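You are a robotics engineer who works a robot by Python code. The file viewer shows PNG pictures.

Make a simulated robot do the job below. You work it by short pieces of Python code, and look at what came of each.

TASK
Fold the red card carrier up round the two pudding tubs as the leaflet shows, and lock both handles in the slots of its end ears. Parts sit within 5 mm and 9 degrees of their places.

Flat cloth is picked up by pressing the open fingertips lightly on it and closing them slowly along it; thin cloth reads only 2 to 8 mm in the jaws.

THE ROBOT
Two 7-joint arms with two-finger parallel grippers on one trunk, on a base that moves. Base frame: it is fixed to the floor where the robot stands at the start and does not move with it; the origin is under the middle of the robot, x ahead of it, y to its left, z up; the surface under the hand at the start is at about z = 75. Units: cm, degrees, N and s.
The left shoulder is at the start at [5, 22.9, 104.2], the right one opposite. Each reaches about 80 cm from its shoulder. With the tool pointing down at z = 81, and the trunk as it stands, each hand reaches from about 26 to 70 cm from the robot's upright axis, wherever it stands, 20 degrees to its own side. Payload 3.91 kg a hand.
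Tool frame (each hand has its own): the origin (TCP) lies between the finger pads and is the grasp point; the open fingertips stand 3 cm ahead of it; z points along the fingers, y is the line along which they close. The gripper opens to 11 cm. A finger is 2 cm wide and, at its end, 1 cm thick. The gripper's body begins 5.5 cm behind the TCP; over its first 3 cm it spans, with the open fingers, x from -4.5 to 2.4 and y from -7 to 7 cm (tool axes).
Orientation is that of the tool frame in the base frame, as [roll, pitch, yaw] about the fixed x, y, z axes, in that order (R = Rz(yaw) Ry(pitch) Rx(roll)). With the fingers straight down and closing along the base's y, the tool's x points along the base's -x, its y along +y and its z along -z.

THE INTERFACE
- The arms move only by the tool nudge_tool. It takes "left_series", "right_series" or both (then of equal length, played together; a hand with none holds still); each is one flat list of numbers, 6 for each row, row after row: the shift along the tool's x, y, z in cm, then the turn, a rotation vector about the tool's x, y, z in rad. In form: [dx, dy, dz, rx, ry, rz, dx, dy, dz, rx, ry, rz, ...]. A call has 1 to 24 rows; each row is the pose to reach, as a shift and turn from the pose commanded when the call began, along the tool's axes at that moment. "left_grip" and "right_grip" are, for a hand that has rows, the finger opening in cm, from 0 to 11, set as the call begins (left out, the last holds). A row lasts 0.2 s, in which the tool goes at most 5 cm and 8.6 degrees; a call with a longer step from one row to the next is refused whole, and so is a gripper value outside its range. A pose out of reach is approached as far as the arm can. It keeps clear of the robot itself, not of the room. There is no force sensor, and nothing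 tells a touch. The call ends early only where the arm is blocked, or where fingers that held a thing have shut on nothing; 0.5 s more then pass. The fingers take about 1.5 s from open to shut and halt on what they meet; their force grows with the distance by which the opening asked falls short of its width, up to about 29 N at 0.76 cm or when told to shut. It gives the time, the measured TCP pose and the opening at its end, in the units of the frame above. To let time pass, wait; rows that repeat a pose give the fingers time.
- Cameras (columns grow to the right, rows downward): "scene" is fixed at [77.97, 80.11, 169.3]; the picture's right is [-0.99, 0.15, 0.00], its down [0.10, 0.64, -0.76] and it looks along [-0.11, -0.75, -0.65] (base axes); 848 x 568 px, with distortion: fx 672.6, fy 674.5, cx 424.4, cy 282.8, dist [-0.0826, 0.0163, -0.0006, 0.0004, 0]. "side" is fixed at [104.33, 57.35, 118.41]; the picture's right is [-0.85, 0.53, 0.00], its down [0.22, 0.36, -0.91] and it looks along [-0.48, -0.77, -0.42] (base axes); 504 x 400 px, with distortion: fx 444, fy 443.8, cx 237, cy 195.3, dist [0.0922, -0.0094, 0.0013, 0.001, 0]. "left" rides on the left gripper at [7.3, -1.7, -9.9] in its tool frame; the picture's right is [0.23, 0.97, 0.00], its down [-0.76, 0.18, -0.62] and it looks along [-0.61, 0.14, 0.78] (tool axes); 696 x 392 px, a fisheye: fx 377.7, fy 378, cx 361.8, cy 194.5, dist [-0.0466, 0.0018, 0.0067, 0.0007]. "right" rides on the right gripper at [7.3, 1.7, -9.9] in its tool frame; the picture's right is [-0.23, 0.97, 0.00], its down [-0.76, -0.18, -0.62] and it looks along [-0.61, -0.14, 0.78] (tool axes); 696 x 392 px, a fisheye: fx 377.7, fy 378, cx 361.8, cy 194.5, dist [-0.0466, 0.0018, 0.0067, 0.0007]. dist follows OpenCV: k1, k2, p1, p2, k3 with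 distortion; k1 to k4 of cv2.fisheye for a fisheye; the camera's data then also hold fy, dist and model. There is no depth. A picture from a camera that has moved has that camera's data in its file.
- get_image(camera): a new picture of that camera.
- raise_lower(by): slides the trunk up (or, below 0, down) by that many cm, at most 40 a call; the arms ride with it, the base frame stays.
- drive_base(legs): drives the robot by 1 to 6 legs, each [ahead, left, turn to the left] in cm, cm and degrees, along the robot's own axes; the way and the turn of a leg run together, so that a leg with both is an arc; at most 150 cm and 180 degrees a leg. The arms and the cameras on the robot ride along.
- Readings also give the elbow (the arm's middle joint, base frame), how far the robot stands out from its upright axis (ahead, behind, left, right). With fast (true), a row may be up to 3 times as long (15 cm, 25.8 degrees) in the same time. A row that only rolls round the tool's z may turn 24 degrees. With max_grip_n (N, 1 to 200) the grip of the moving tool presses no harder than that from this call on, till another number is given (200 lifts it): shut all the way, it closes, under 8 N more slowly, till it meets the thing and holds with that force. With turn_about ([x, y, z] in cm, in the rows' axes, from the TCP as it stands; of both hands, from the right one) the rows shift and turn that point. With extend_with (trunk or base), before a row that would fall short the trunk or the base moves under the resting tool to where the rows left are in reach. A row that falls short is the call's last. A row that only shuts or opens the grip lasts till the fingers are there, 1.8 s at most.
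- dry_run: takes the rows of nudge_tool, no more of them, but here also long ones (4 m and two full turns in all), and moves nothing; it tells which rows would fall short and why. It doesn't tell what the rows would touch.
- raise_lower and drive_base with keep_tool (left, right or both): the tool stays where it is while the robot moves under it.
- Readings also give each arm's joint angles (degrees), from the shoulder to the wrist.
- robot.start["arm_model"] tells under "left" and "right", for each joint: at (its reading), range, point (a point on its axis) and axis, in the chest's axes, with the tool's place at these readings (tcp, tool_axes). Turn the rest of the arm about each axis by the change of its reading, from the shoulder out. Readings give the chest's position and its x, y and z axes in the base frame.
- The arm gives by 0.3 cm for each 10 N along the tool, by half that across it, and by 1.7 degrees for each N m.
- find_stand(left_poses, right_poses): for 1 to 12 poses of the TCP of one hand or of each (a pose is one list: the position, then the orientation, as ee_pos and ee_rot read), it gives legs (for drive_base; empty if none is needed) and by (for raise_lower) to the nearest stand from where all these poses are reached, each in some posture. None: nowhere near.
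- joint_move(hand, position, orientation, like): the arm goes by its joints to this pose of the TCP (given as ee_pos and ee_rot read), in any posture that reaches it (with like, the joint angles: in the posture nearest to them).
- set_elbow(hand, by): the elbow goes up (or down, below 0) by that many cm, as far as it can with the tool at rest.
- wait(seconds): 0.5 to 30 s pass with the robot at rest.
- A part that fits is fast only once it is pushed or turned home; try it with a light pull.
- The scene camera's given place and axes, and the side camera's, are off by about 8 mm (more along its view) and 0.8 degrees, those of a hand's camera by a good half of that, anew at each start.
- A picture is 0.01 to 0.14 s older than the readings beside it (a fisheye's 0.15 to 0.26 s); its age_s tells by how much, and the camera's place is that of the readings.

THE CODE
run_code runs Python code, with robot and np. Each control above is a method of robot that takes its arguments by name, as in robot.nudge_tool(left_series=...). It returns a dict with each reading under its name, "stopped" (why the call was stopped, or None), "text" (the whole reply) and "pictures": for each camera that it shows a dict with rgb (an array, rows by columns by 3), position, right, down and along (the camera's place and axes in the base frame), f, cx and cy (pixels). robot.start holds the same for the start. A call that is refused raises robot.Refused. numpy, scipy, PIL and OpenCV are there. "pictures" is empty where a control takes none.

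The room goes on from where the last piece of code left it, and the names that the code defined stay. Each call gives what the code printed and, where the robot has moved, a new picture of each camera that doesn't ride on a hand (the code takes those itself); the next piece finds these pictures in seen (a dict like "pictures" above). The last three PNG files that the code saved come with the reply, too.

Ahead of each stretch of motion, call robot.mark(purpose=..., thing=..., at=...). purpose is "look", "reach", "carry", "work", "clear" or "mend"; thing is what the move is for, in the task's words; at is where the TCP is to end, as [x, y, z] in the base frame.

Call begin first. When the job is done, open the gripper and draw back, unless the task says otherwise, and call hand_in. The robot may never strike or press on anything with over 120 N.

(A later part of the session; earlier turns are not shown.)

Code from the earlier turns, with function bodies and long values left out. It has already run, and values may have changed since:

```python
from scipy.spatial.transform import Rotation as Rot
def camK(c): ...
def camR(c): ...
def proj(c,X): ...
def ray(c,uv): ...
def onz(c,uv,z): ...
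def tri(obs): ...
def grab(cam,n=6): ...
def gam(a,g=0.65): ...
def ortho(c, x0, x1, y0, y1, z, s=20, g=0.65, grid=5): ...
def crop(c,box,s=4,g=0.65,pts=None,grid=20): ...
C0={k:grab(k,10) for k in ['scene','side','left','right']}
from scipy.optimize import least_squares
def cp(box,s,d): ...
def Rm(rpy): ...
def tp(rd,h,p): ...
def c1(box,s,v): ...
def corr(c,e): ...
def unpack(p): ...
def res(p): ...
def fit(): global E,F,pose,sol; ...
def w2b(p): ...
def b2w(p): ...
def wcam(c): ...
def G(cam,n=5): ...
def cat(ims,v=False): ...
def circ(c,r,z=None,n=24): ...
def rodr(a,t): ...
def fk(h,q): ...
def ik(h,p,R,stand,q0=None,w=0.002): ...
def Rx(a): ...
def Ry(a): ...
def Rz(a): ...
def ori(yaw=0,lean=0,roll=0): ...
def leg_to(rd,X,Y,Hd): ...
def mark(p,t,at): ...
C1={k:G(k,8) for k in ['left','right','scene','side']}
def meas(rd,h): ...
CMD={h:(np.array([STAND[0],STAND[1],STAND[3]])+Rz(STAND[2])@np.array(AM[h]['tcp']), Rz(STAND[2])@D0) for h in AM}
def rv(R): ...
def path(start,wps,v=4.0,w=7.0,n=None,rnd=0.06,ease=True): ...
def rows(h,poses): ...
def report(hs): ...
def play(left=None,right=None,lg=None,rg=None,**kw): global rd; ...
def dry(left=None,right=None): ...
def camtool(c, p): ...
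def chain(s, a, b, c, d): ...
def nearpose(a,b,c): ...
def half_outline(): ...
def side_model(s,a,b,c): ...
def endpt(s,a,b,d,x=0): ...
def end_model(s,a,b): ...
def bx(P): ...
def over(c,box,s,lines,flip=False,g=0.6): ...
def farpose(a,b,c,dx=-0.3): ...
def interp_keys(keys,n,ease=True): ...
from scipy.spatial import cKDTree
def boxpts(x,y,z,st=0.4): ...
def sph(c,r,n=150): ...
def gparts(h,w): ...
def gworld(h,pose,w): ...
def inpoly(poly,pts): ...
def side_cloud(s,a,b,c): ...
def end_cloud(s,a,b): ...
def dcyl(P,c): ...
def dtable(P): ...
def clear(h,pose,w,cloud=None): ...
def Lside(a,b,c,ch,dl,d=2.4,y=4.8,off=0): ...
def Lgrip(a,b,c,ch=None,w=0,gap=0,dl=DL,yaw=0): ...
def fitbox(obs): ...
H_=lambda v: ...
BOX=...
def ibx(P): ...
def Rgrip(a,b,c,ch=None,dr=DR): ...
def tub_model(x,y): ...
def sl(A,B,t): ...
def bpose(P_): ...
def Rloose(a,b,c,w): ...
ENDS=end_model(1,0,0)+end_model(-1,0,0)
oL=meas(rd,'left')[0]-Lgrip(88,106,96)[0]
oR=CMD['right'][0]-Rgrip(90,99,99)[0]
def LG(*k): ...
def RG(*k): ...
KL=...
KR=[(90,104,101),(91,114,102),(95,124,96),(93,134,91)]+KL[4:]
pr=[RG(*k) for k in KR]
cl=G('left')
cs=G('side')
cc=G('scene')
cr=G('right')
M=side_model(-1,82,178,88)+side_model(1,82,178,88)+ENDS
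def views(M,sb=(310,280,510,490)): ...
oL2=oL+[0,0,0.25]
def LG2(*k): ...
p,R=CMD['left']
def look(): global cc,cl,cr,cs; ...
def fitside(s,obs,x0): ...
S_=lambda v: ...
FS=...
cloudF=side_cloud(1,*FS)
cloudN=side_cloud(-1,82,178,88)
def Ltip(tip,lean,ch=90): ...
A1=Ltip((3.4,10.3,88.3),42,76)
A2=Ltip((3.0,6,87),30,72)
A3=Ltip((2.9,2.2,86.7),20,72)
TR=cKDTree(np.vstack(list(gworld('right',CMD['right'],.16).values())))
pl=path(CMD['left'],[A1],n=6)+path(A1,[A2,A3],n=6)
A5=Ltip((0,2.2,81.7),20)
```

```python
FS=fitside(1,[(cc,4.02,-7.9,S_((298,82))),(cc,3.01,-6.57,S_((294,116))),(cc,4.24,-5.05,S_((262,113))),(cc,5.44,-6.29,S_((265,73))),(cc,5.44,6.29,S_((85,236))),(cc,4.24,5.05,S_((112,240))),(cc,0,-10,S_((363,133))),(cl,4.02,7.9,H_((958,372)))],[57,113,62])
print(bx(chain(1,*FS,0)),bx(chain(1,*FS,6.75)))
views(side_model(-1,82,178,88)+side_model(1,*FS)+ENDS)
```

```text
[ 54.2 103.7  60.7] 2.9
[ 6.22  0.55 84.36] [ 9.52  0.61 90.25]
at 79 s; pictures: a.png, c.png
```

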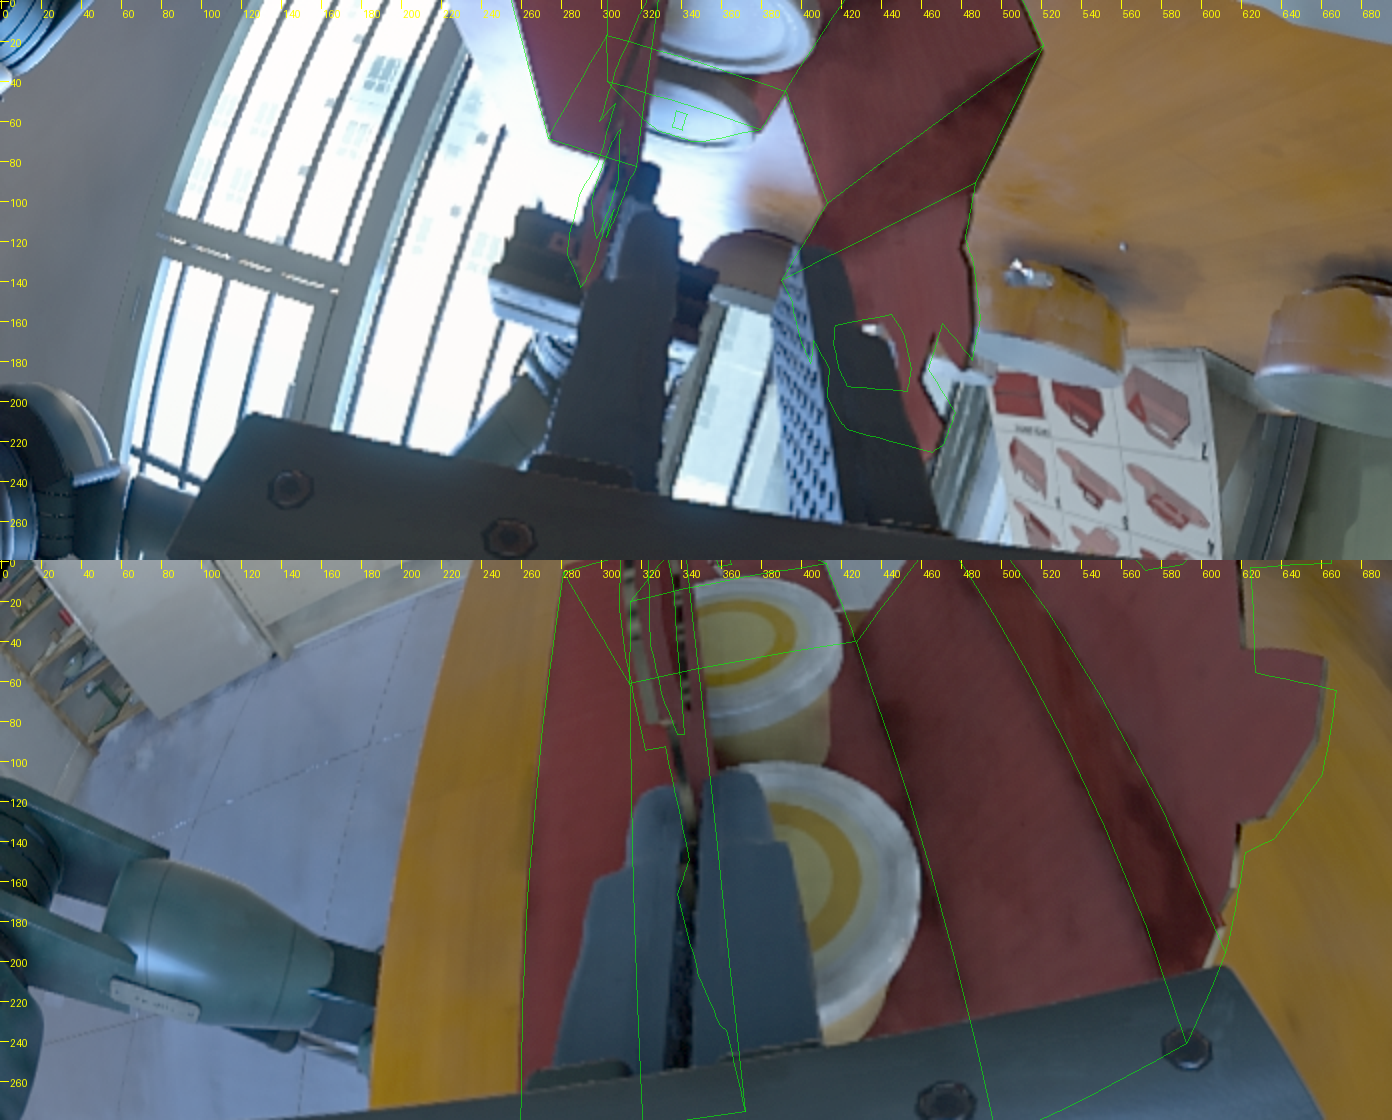

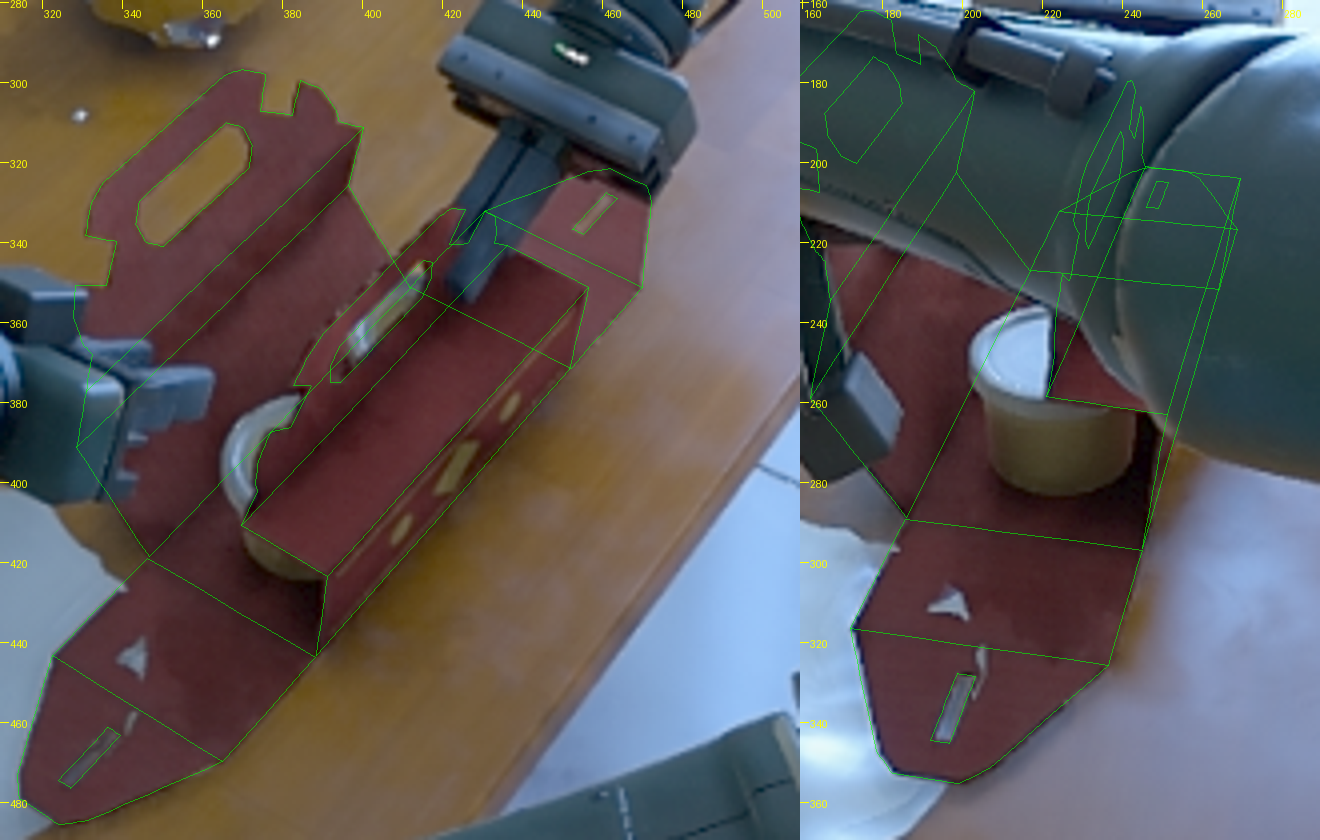

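```python
cloudF=side_cloud(1,*FS)
def Lout(tip,lean,ch,w=11):
    R=Rz(BOX[2])@Ry(90-ch)@ori(-90,lean); return (bx(tip)-3*R[:,2]-w/2*R[:,1],R)
B0=Lout((8.6,11.3,86.6),38,70); B1=Lout((8.9,9.5,85.6),30,65); B2=Lout((8.4,2.2,84.8),20,64)
pl=path(CMD['left'],[B0],n=7,ease=False)+path(B0,[B1,B2],n=7)
for P_ in pl[1:]: print(P_[0].round(1),clear('left',P_,11,cloudF).split('|')[2],clear('left',P_,11,cloudN).split('|')[2])
for w in(3,5,7,9): print(w,clear('left',pl[3],w,cloudF).split('|')[2])
B3=Lout((7.0,2.2,84.8),20,70); B4=Lout((5.5,2.2,84.6),20,90)
pl2=path(B2,[B3,B4],n=7)
for P_ in pl2: print(P_[0].round(1),clear('left',P_,11,cloudN).split('|')[2])
dry(left=pl+pl2)
```

```text
[ 2.  12.9 90.1]  card f+ 1.1 f- 10.7 body 9.6 cam 16.2 wrist 14.1  card f+ 9.7 f- 4.7 body 12.6 cam 16.7 wrist 16.5
[ 2.2 13.1 90.3]  card f+ 1.2 f- 10.7 body 9.7 cam 16.4 wrist 14.1  card f+ 9.8 f- 5.0 body 13.0 cam 17.1 wrist 16.8
[ 2.4 13.2 90.4]  card f+ 1.3 f- 10.7 body 9.7 cam 16.6 wrist 14.1  card f+ 9.9 f- 5.3 body 13.3 cam 17.5 wrist 17.1
[ 2.6 13.4 90.5]  card f+ 1.4 f- 10.7 body 9.7 cam 16.8 wrist 14.2  card f+ 10.0 f- 5.6 body 13.7 cam 17.9 wrist 17.4
[ 2.8 13.5 90.6]  card f+ 1.6 f- 10.8 body 9.7 cam 17.0 wrist 14.2  card f+ 10.1 f- 5.9 body 14.0 cam 18.3 wrist 17.7
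[ 3.1 13.6 90.7]  card f+ 1.8 f- 10.8 body 9.7 cam 17.3 wrist 14.2  card f+ 10.2 f- 6.1 body 14.2 cam 18.7 wrist 18.0
[ 3.2 13.1 90.6]  card f+ 1.3 f- 10.6 body 9.1 cam 16.9 wrist 13.6  card f+ 10.1 f- 5.8 body 13.8 cam 18.4 wrist 17.8
[ 3.6 12.2 90.4]  card f+ 0.8 f- 10.3 body 8.2 cam 16.0 wrist 12.7  card f+ 10.0 f- 5.1 body 13.2 cam 18.0 wrist 17.3
[ 3.8 10.9 90.2]  card f+ 0.8 f- 10.0 body 7.0 cam 14.7 wrist 11.5  card f+ 9.8 f- 4.2 body 12.4 cam 17.3 wrist 16.5
[ 3.8  8.7 90.1]  card f+ 0.8 f- 10.0 body 5.1 cam 12.9 wrist 9.8  card f+ 9.7 f- 2.9 body 11.2 cam 15.9 wrist 15.3
[ 3.7  6.4 89.9]  card f+ 0.6 f- 10.1 body 3.6 cam 11.3 wrist 8.2  card f+ 9.5 f- 1.9 body 10.1 cam 14.6 wrist 14.2
[ 3.7  4.5 89.8]  card f+ 0.6 f- 10.1 body 2.7 cam 10.1 wrist 7.3  card f+ 9.4 f- 1.4 body 9.3 cam 13.6 wrist 13.6
[ 3.7  3.7 89.7]  card f+ 0.6 f- 10.1 body 2.4 cam 9.7 wrist 7.0  card f+ 9.4 f- 1.3 body 9.1 cam 13.2 wrist 13.4
3  card f+ 3.4 f- 6.9 body 9.7 cam 16.6 wrist 14.1
5  card f+ 2.6 f- 7.8 body 9.7 cam 16.6 wrist 14.1
7  card f+ 1.8 f- 8.8 body 9.7 cam 16.6 wrist 14.1
9  card f+ 1.3 f- 9.7 body 9.7 cam 16.6 wrist 14.1
[ 2.9  3.7 89.6]  card f+ 8.8 f- 1.4 body 8.4 cam 12.6 wrist 12.6
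[ 1.7  3.7 89.2]  card f+ 8.0 f- 2.2 body 7.4 cam 11.7 wrist 11.4
[ 1.   3.7 88.8]  card f+ 7.7 f- 2.5 body 6.6 cam 11.0 wrist 10.5
[ 0.4  3.7 88.4]  card f+ 7.4 f- 3.0 body 5.9 cam 10.5 wrist 9.7
[-0.3  3.7 87.9]  card f+ 7.0 f- 3.5 body 5.3 cam 10.0 wrist 8.9
[-0.8  3.7 87.6]  card f+ 6.7 f- 3.4 body 4.8 cam 9.7 wrist 8.4
[-1.   3.7 87.4]  card f+ 6.6 f- 3.1 body 4.6 cam 9.5 wrist 8.2
every row is in reach
at 79 s; pictures: scene, side
```

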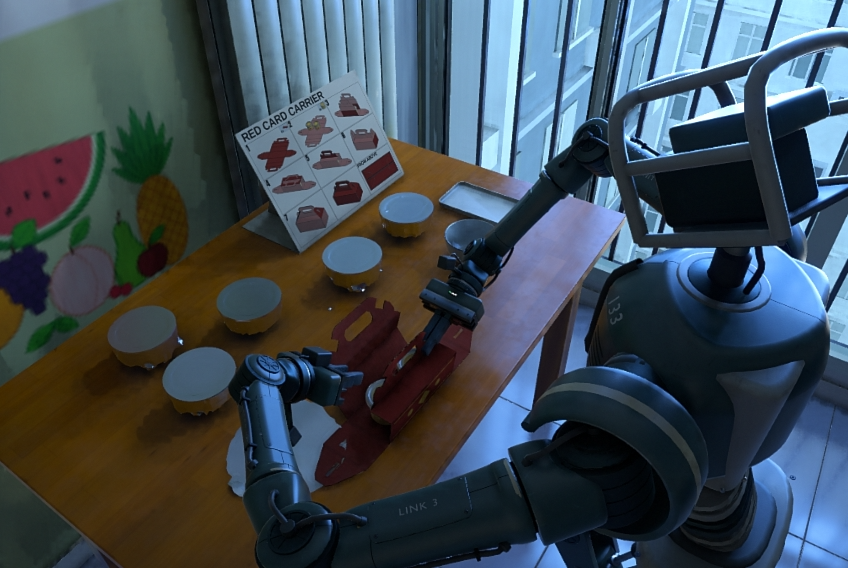

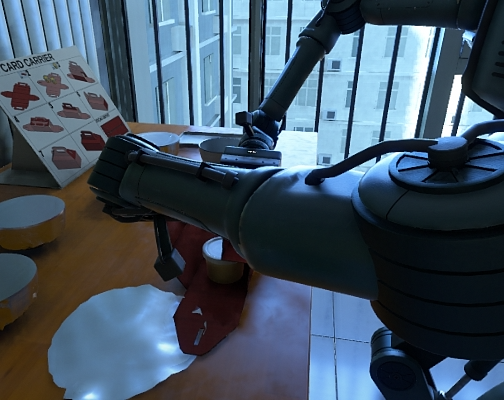

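```python
mark('reach','both handles of the carrier',B4[0])
play(left=pl+pl2,lg=11)
look(); views(side_model(-1,82,178,88)+side_model(1,66,124,86)+ENDS)
```

```text
left at [-1.19  3.63 87.4 ] err [-0.17 -0.02 -0.02] [-0.1  -0.1  -0.28] w 11.0 q [  88.   30. -104.   94.   97.  -58.  -28.]
t 84.0 chest [-48.76  -0.84 114.16] stopped None
at 84 s; pictures: scene, side, a.png, c.png
```

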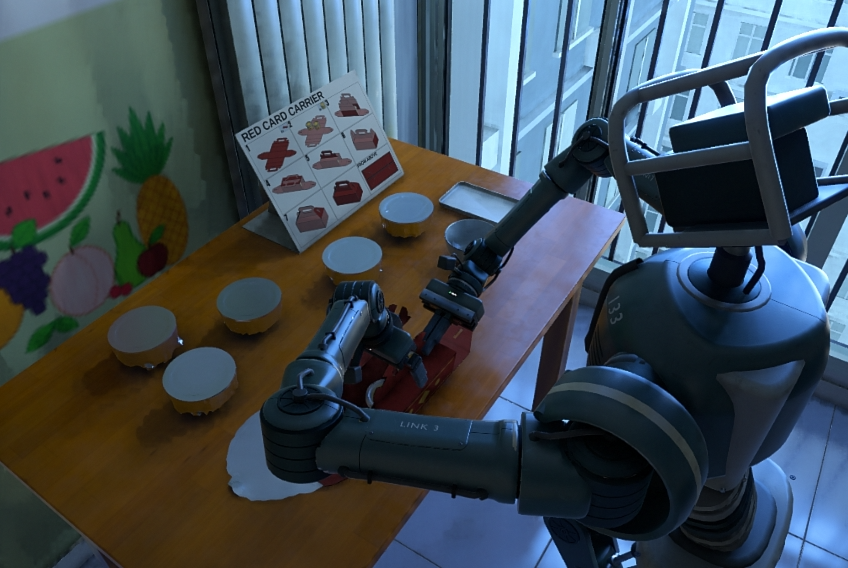

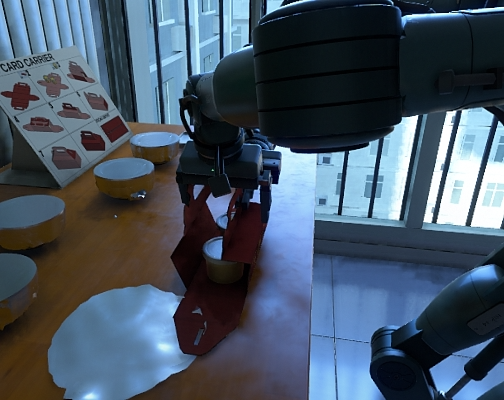

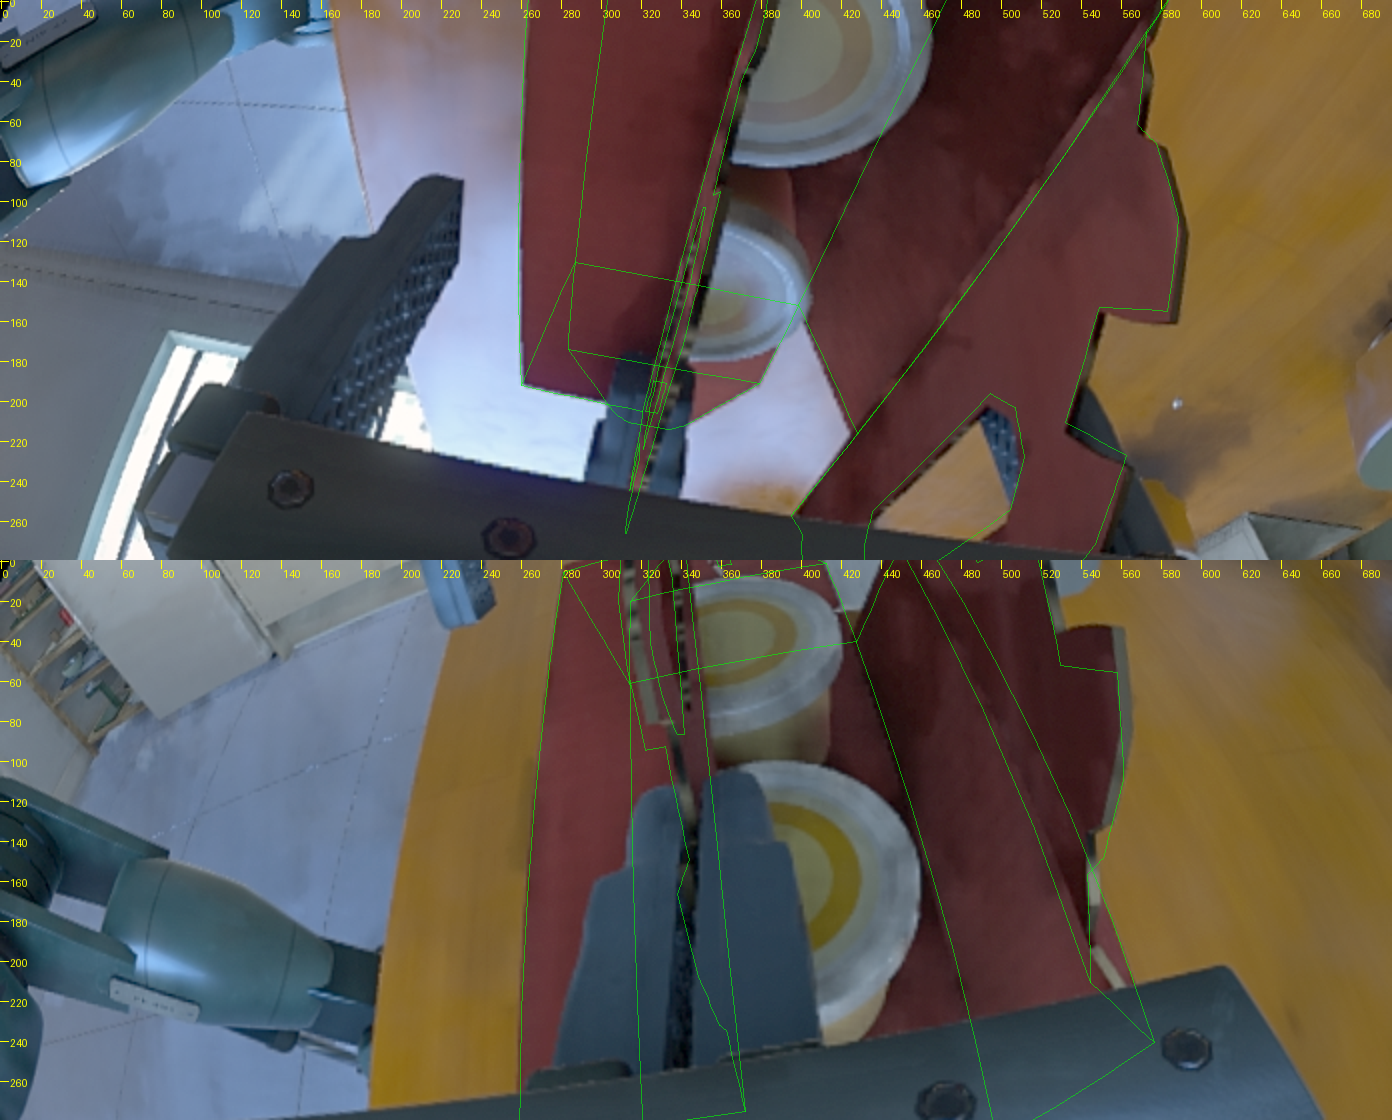

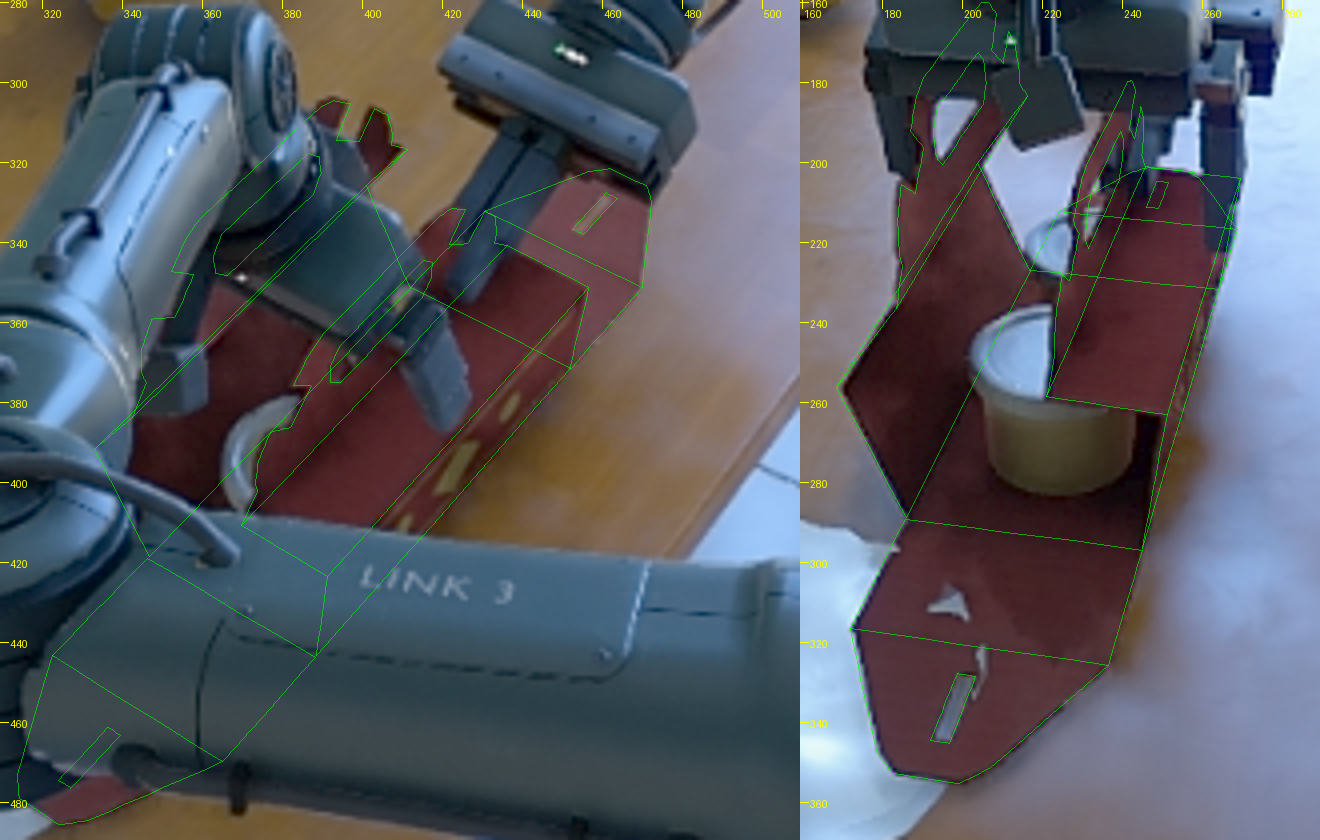

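```python
pl=[Ltip((0.12,2.2,z),20) for z in(84.4,84.0,83.55,83.1,82.65,82.25,82.0,81.9)]
mark('work','both handles of the carrier',pl[-1][0])
play(left=pl,lg=2.7)
look(); views(side_model(-1,82,178,88)+side_model(1,81,176,100)+ENDS)
```

```text
left at [-0.89  3.6  85.08] err [ 0.01 -0.05  0.36] [-0.29 -0.66 -0.18] w 2.81 q [  85.   29. -104.   92.   95.  -56.  -29.]
t 85.8 chest [-48.81  -0.84 114.16] stopped None
at 86 s; pictures: scene, side, a.png, c.png
```

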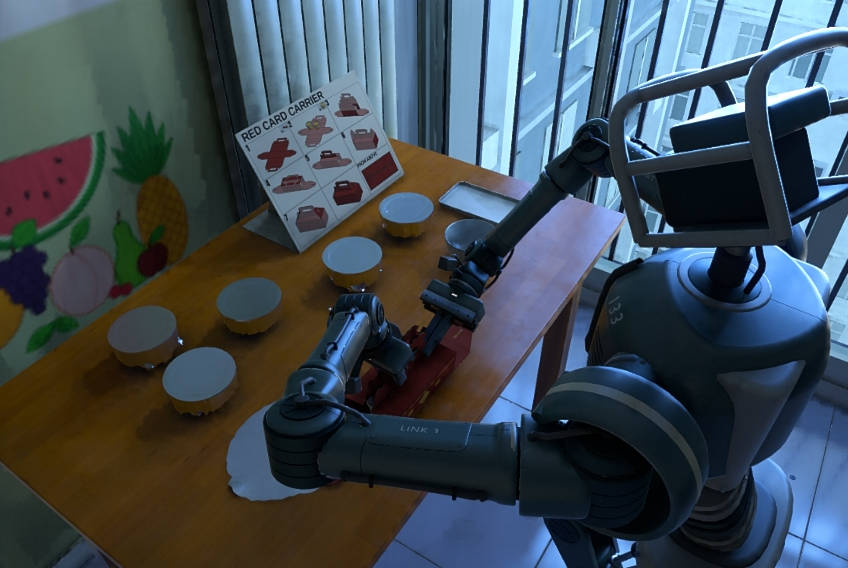

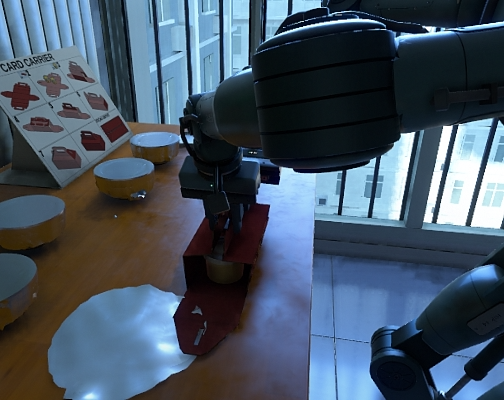

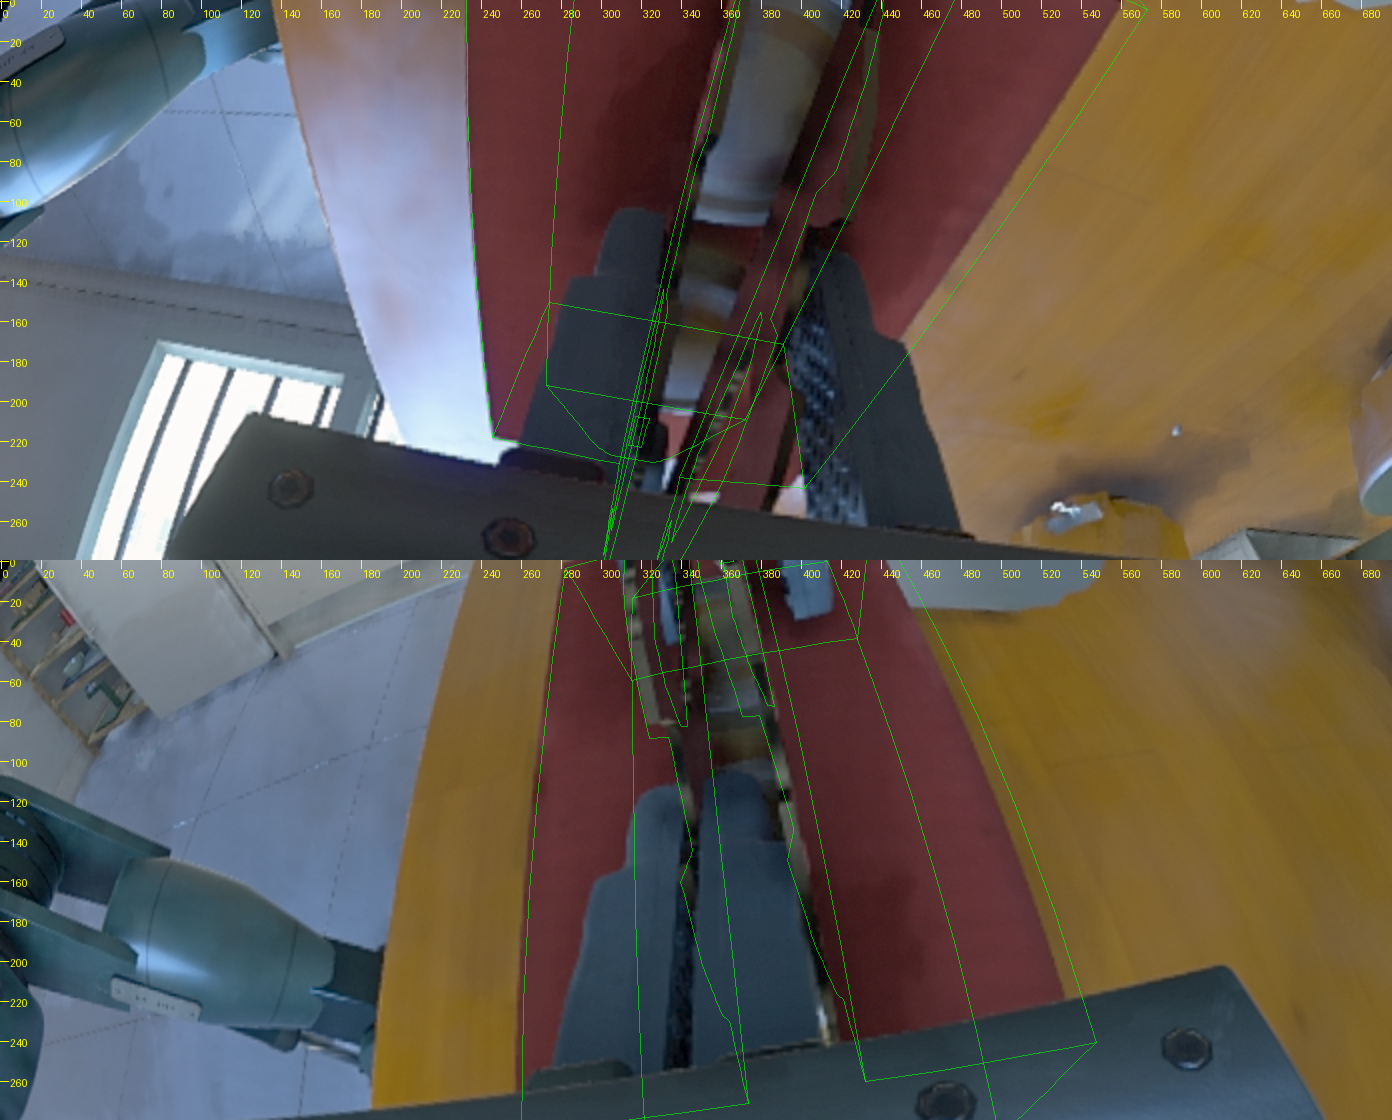

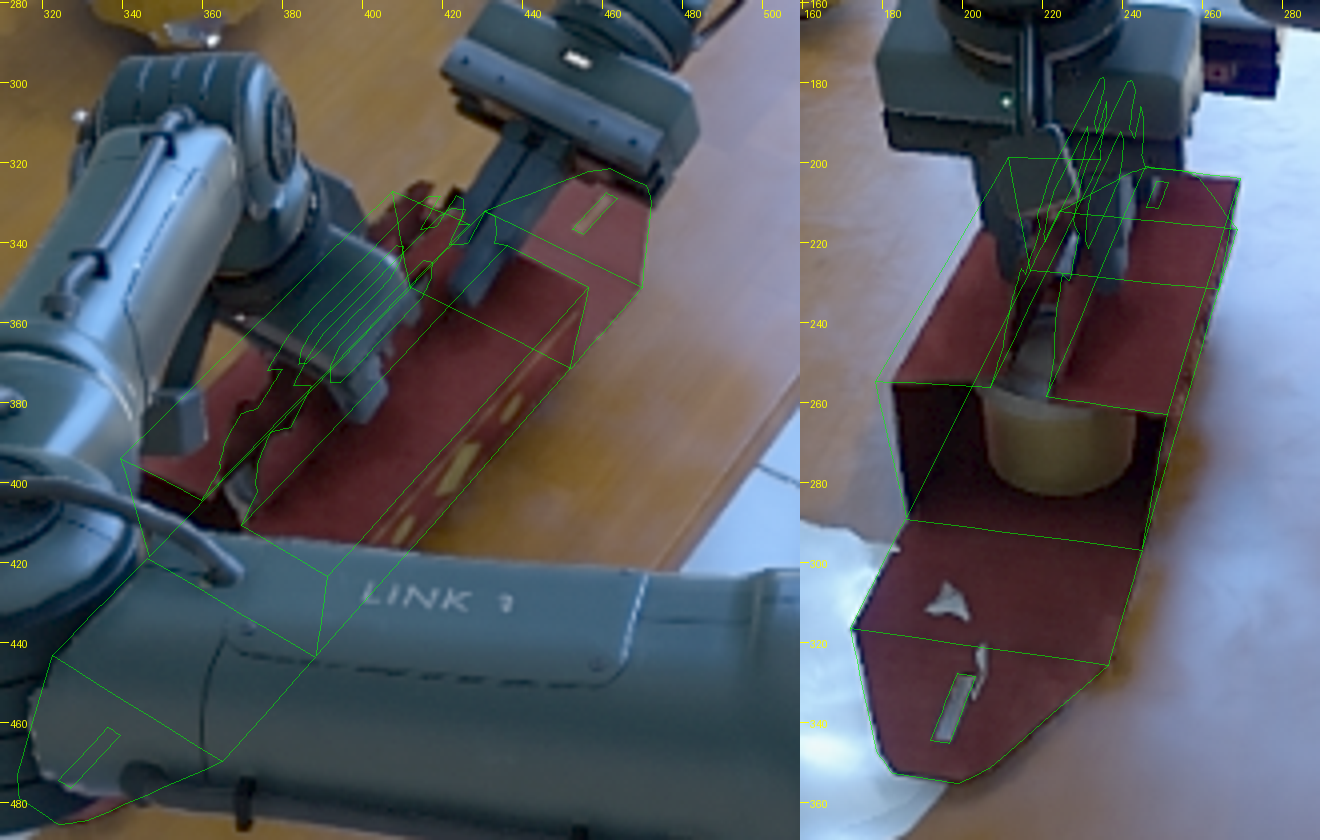

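```python
p,R=CMD['right']; mark('clear','near handle of the carrier',p-6*R[:,2])
pr=[(p-k*R[:,2]+[0.1*min(k,3),0,0.15*min(k,1)],R) for k in(0,0.1,0.8,2.0,3.5,5.0,6.0)]
play(right=pr,left=[Ltip((0.12,2.2,z),20) for z in(81.75,81.6)],rg=0.7)
look(); views(side_model(-1,83,176,98)+side_model(1,83,176,98)+ENDS)
```

```text
left at [-0.8   3.57 84.81] err [ 0.1  -0.09  0.39] [-0.4  -0.29 -0.21] w 2.77 q [  85.   29. -104.   91.   95.  -55.  -30.]
right at [ -1.74 -12.99  86.21] err [-0.25  0.14 -0.07] [0.17 0.21 0.13] w 0.73 q [  98.   35. -147.   85. -148.  -50.   39.]
t 87.7 chest [-48.79  -0.85 114.16] stopped None
at 88 s; pictures: scene, side, a.png, c.png
```

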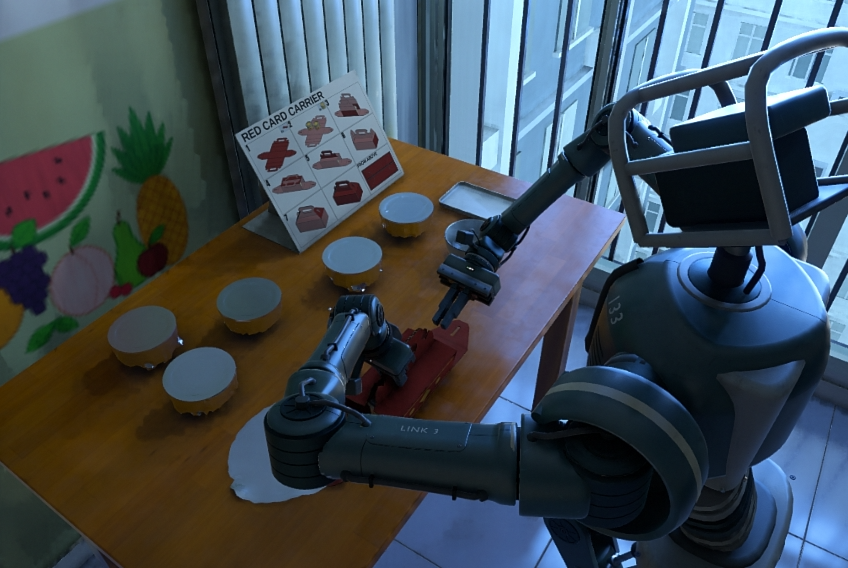

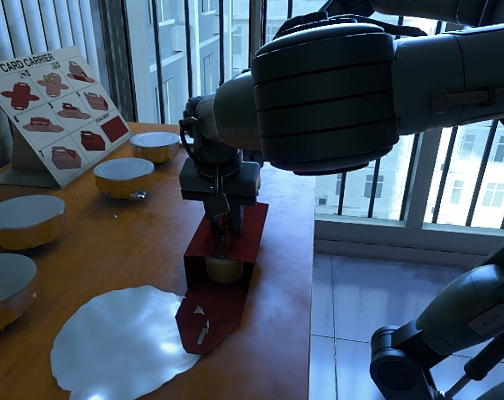

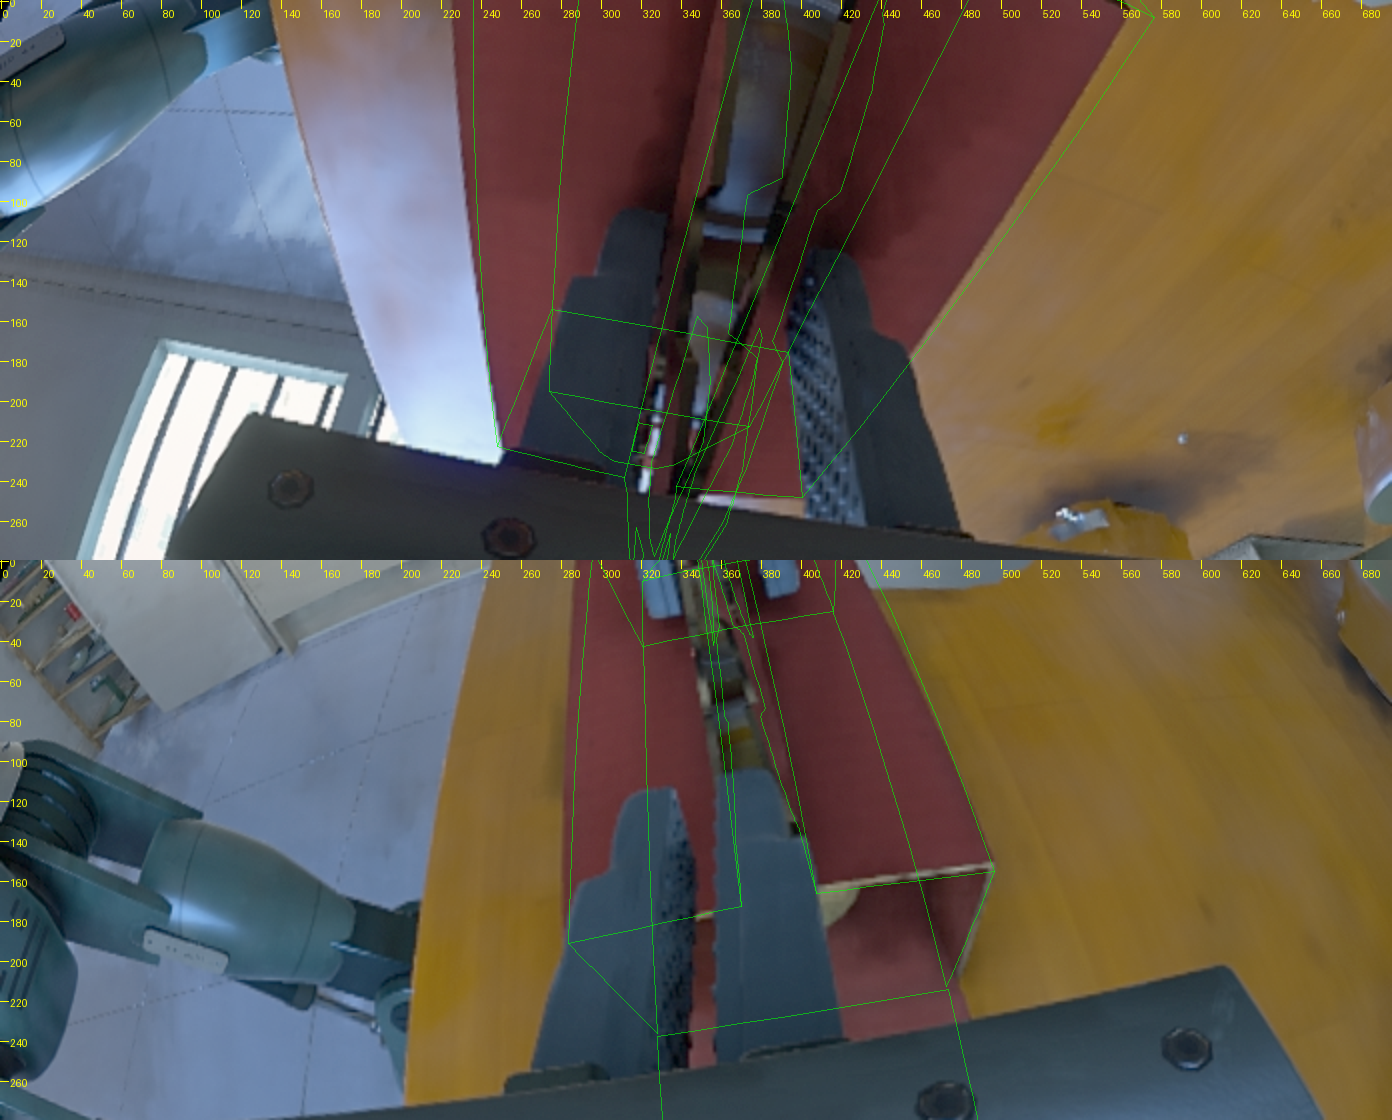

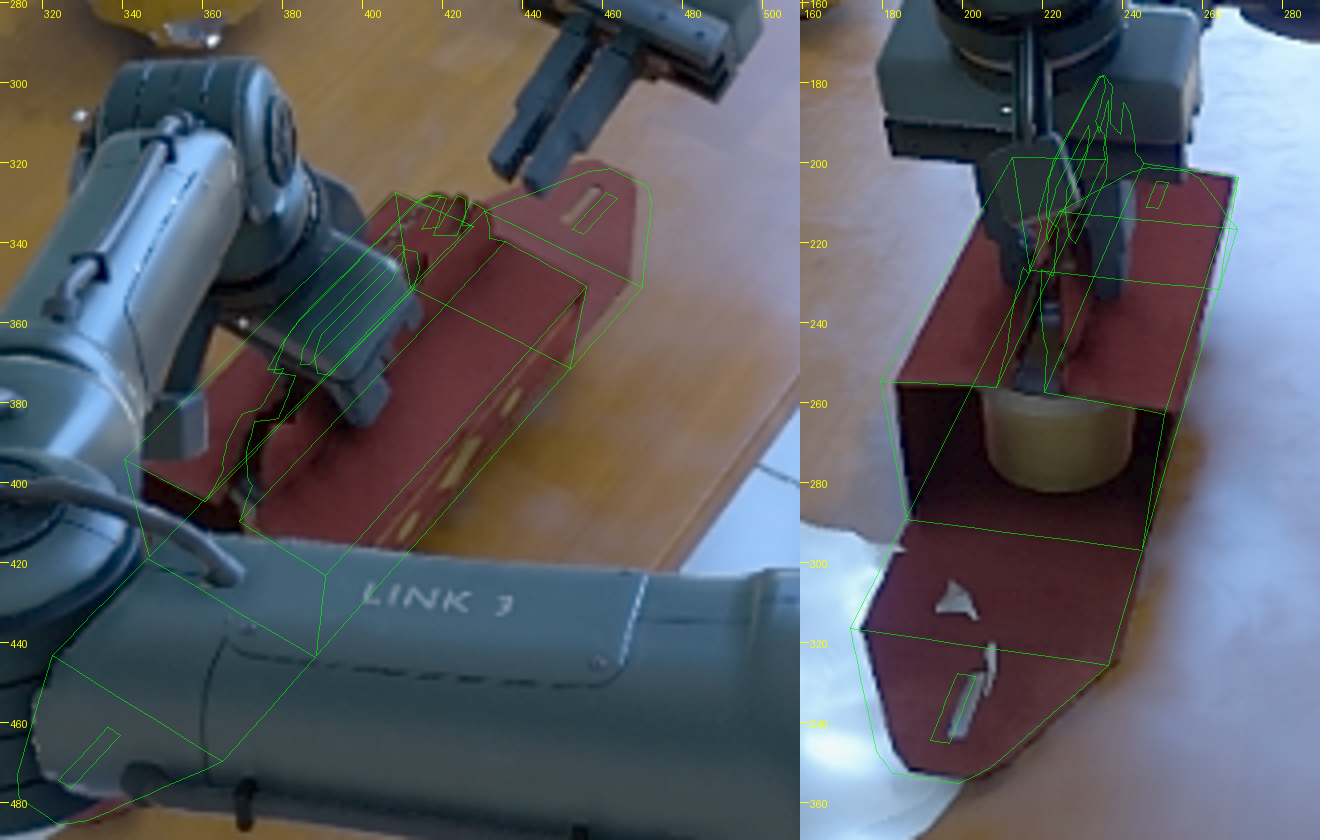

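```python
CW={k:wcam(v) for k,v in C0.items()}
cat([ortho(CW['side'],-10,22,6,36,75.15,s=22,grid=2),ortho(cs,-10,22,6,36,75.15,s=22,grid=2)]).save('a.png')
cat([crop(CW['side'],(35,275,255,400),6,g=0.8),crop(cs,(35,275,255,400),6,g=0.8)],True).save('b.png')
crop(wcam(C1['left']['raw']),(340,0,590,190),5,g=0.7).save('c.png')
```

```text
at 88 s; pictures: a.png, b.png, c.png
```

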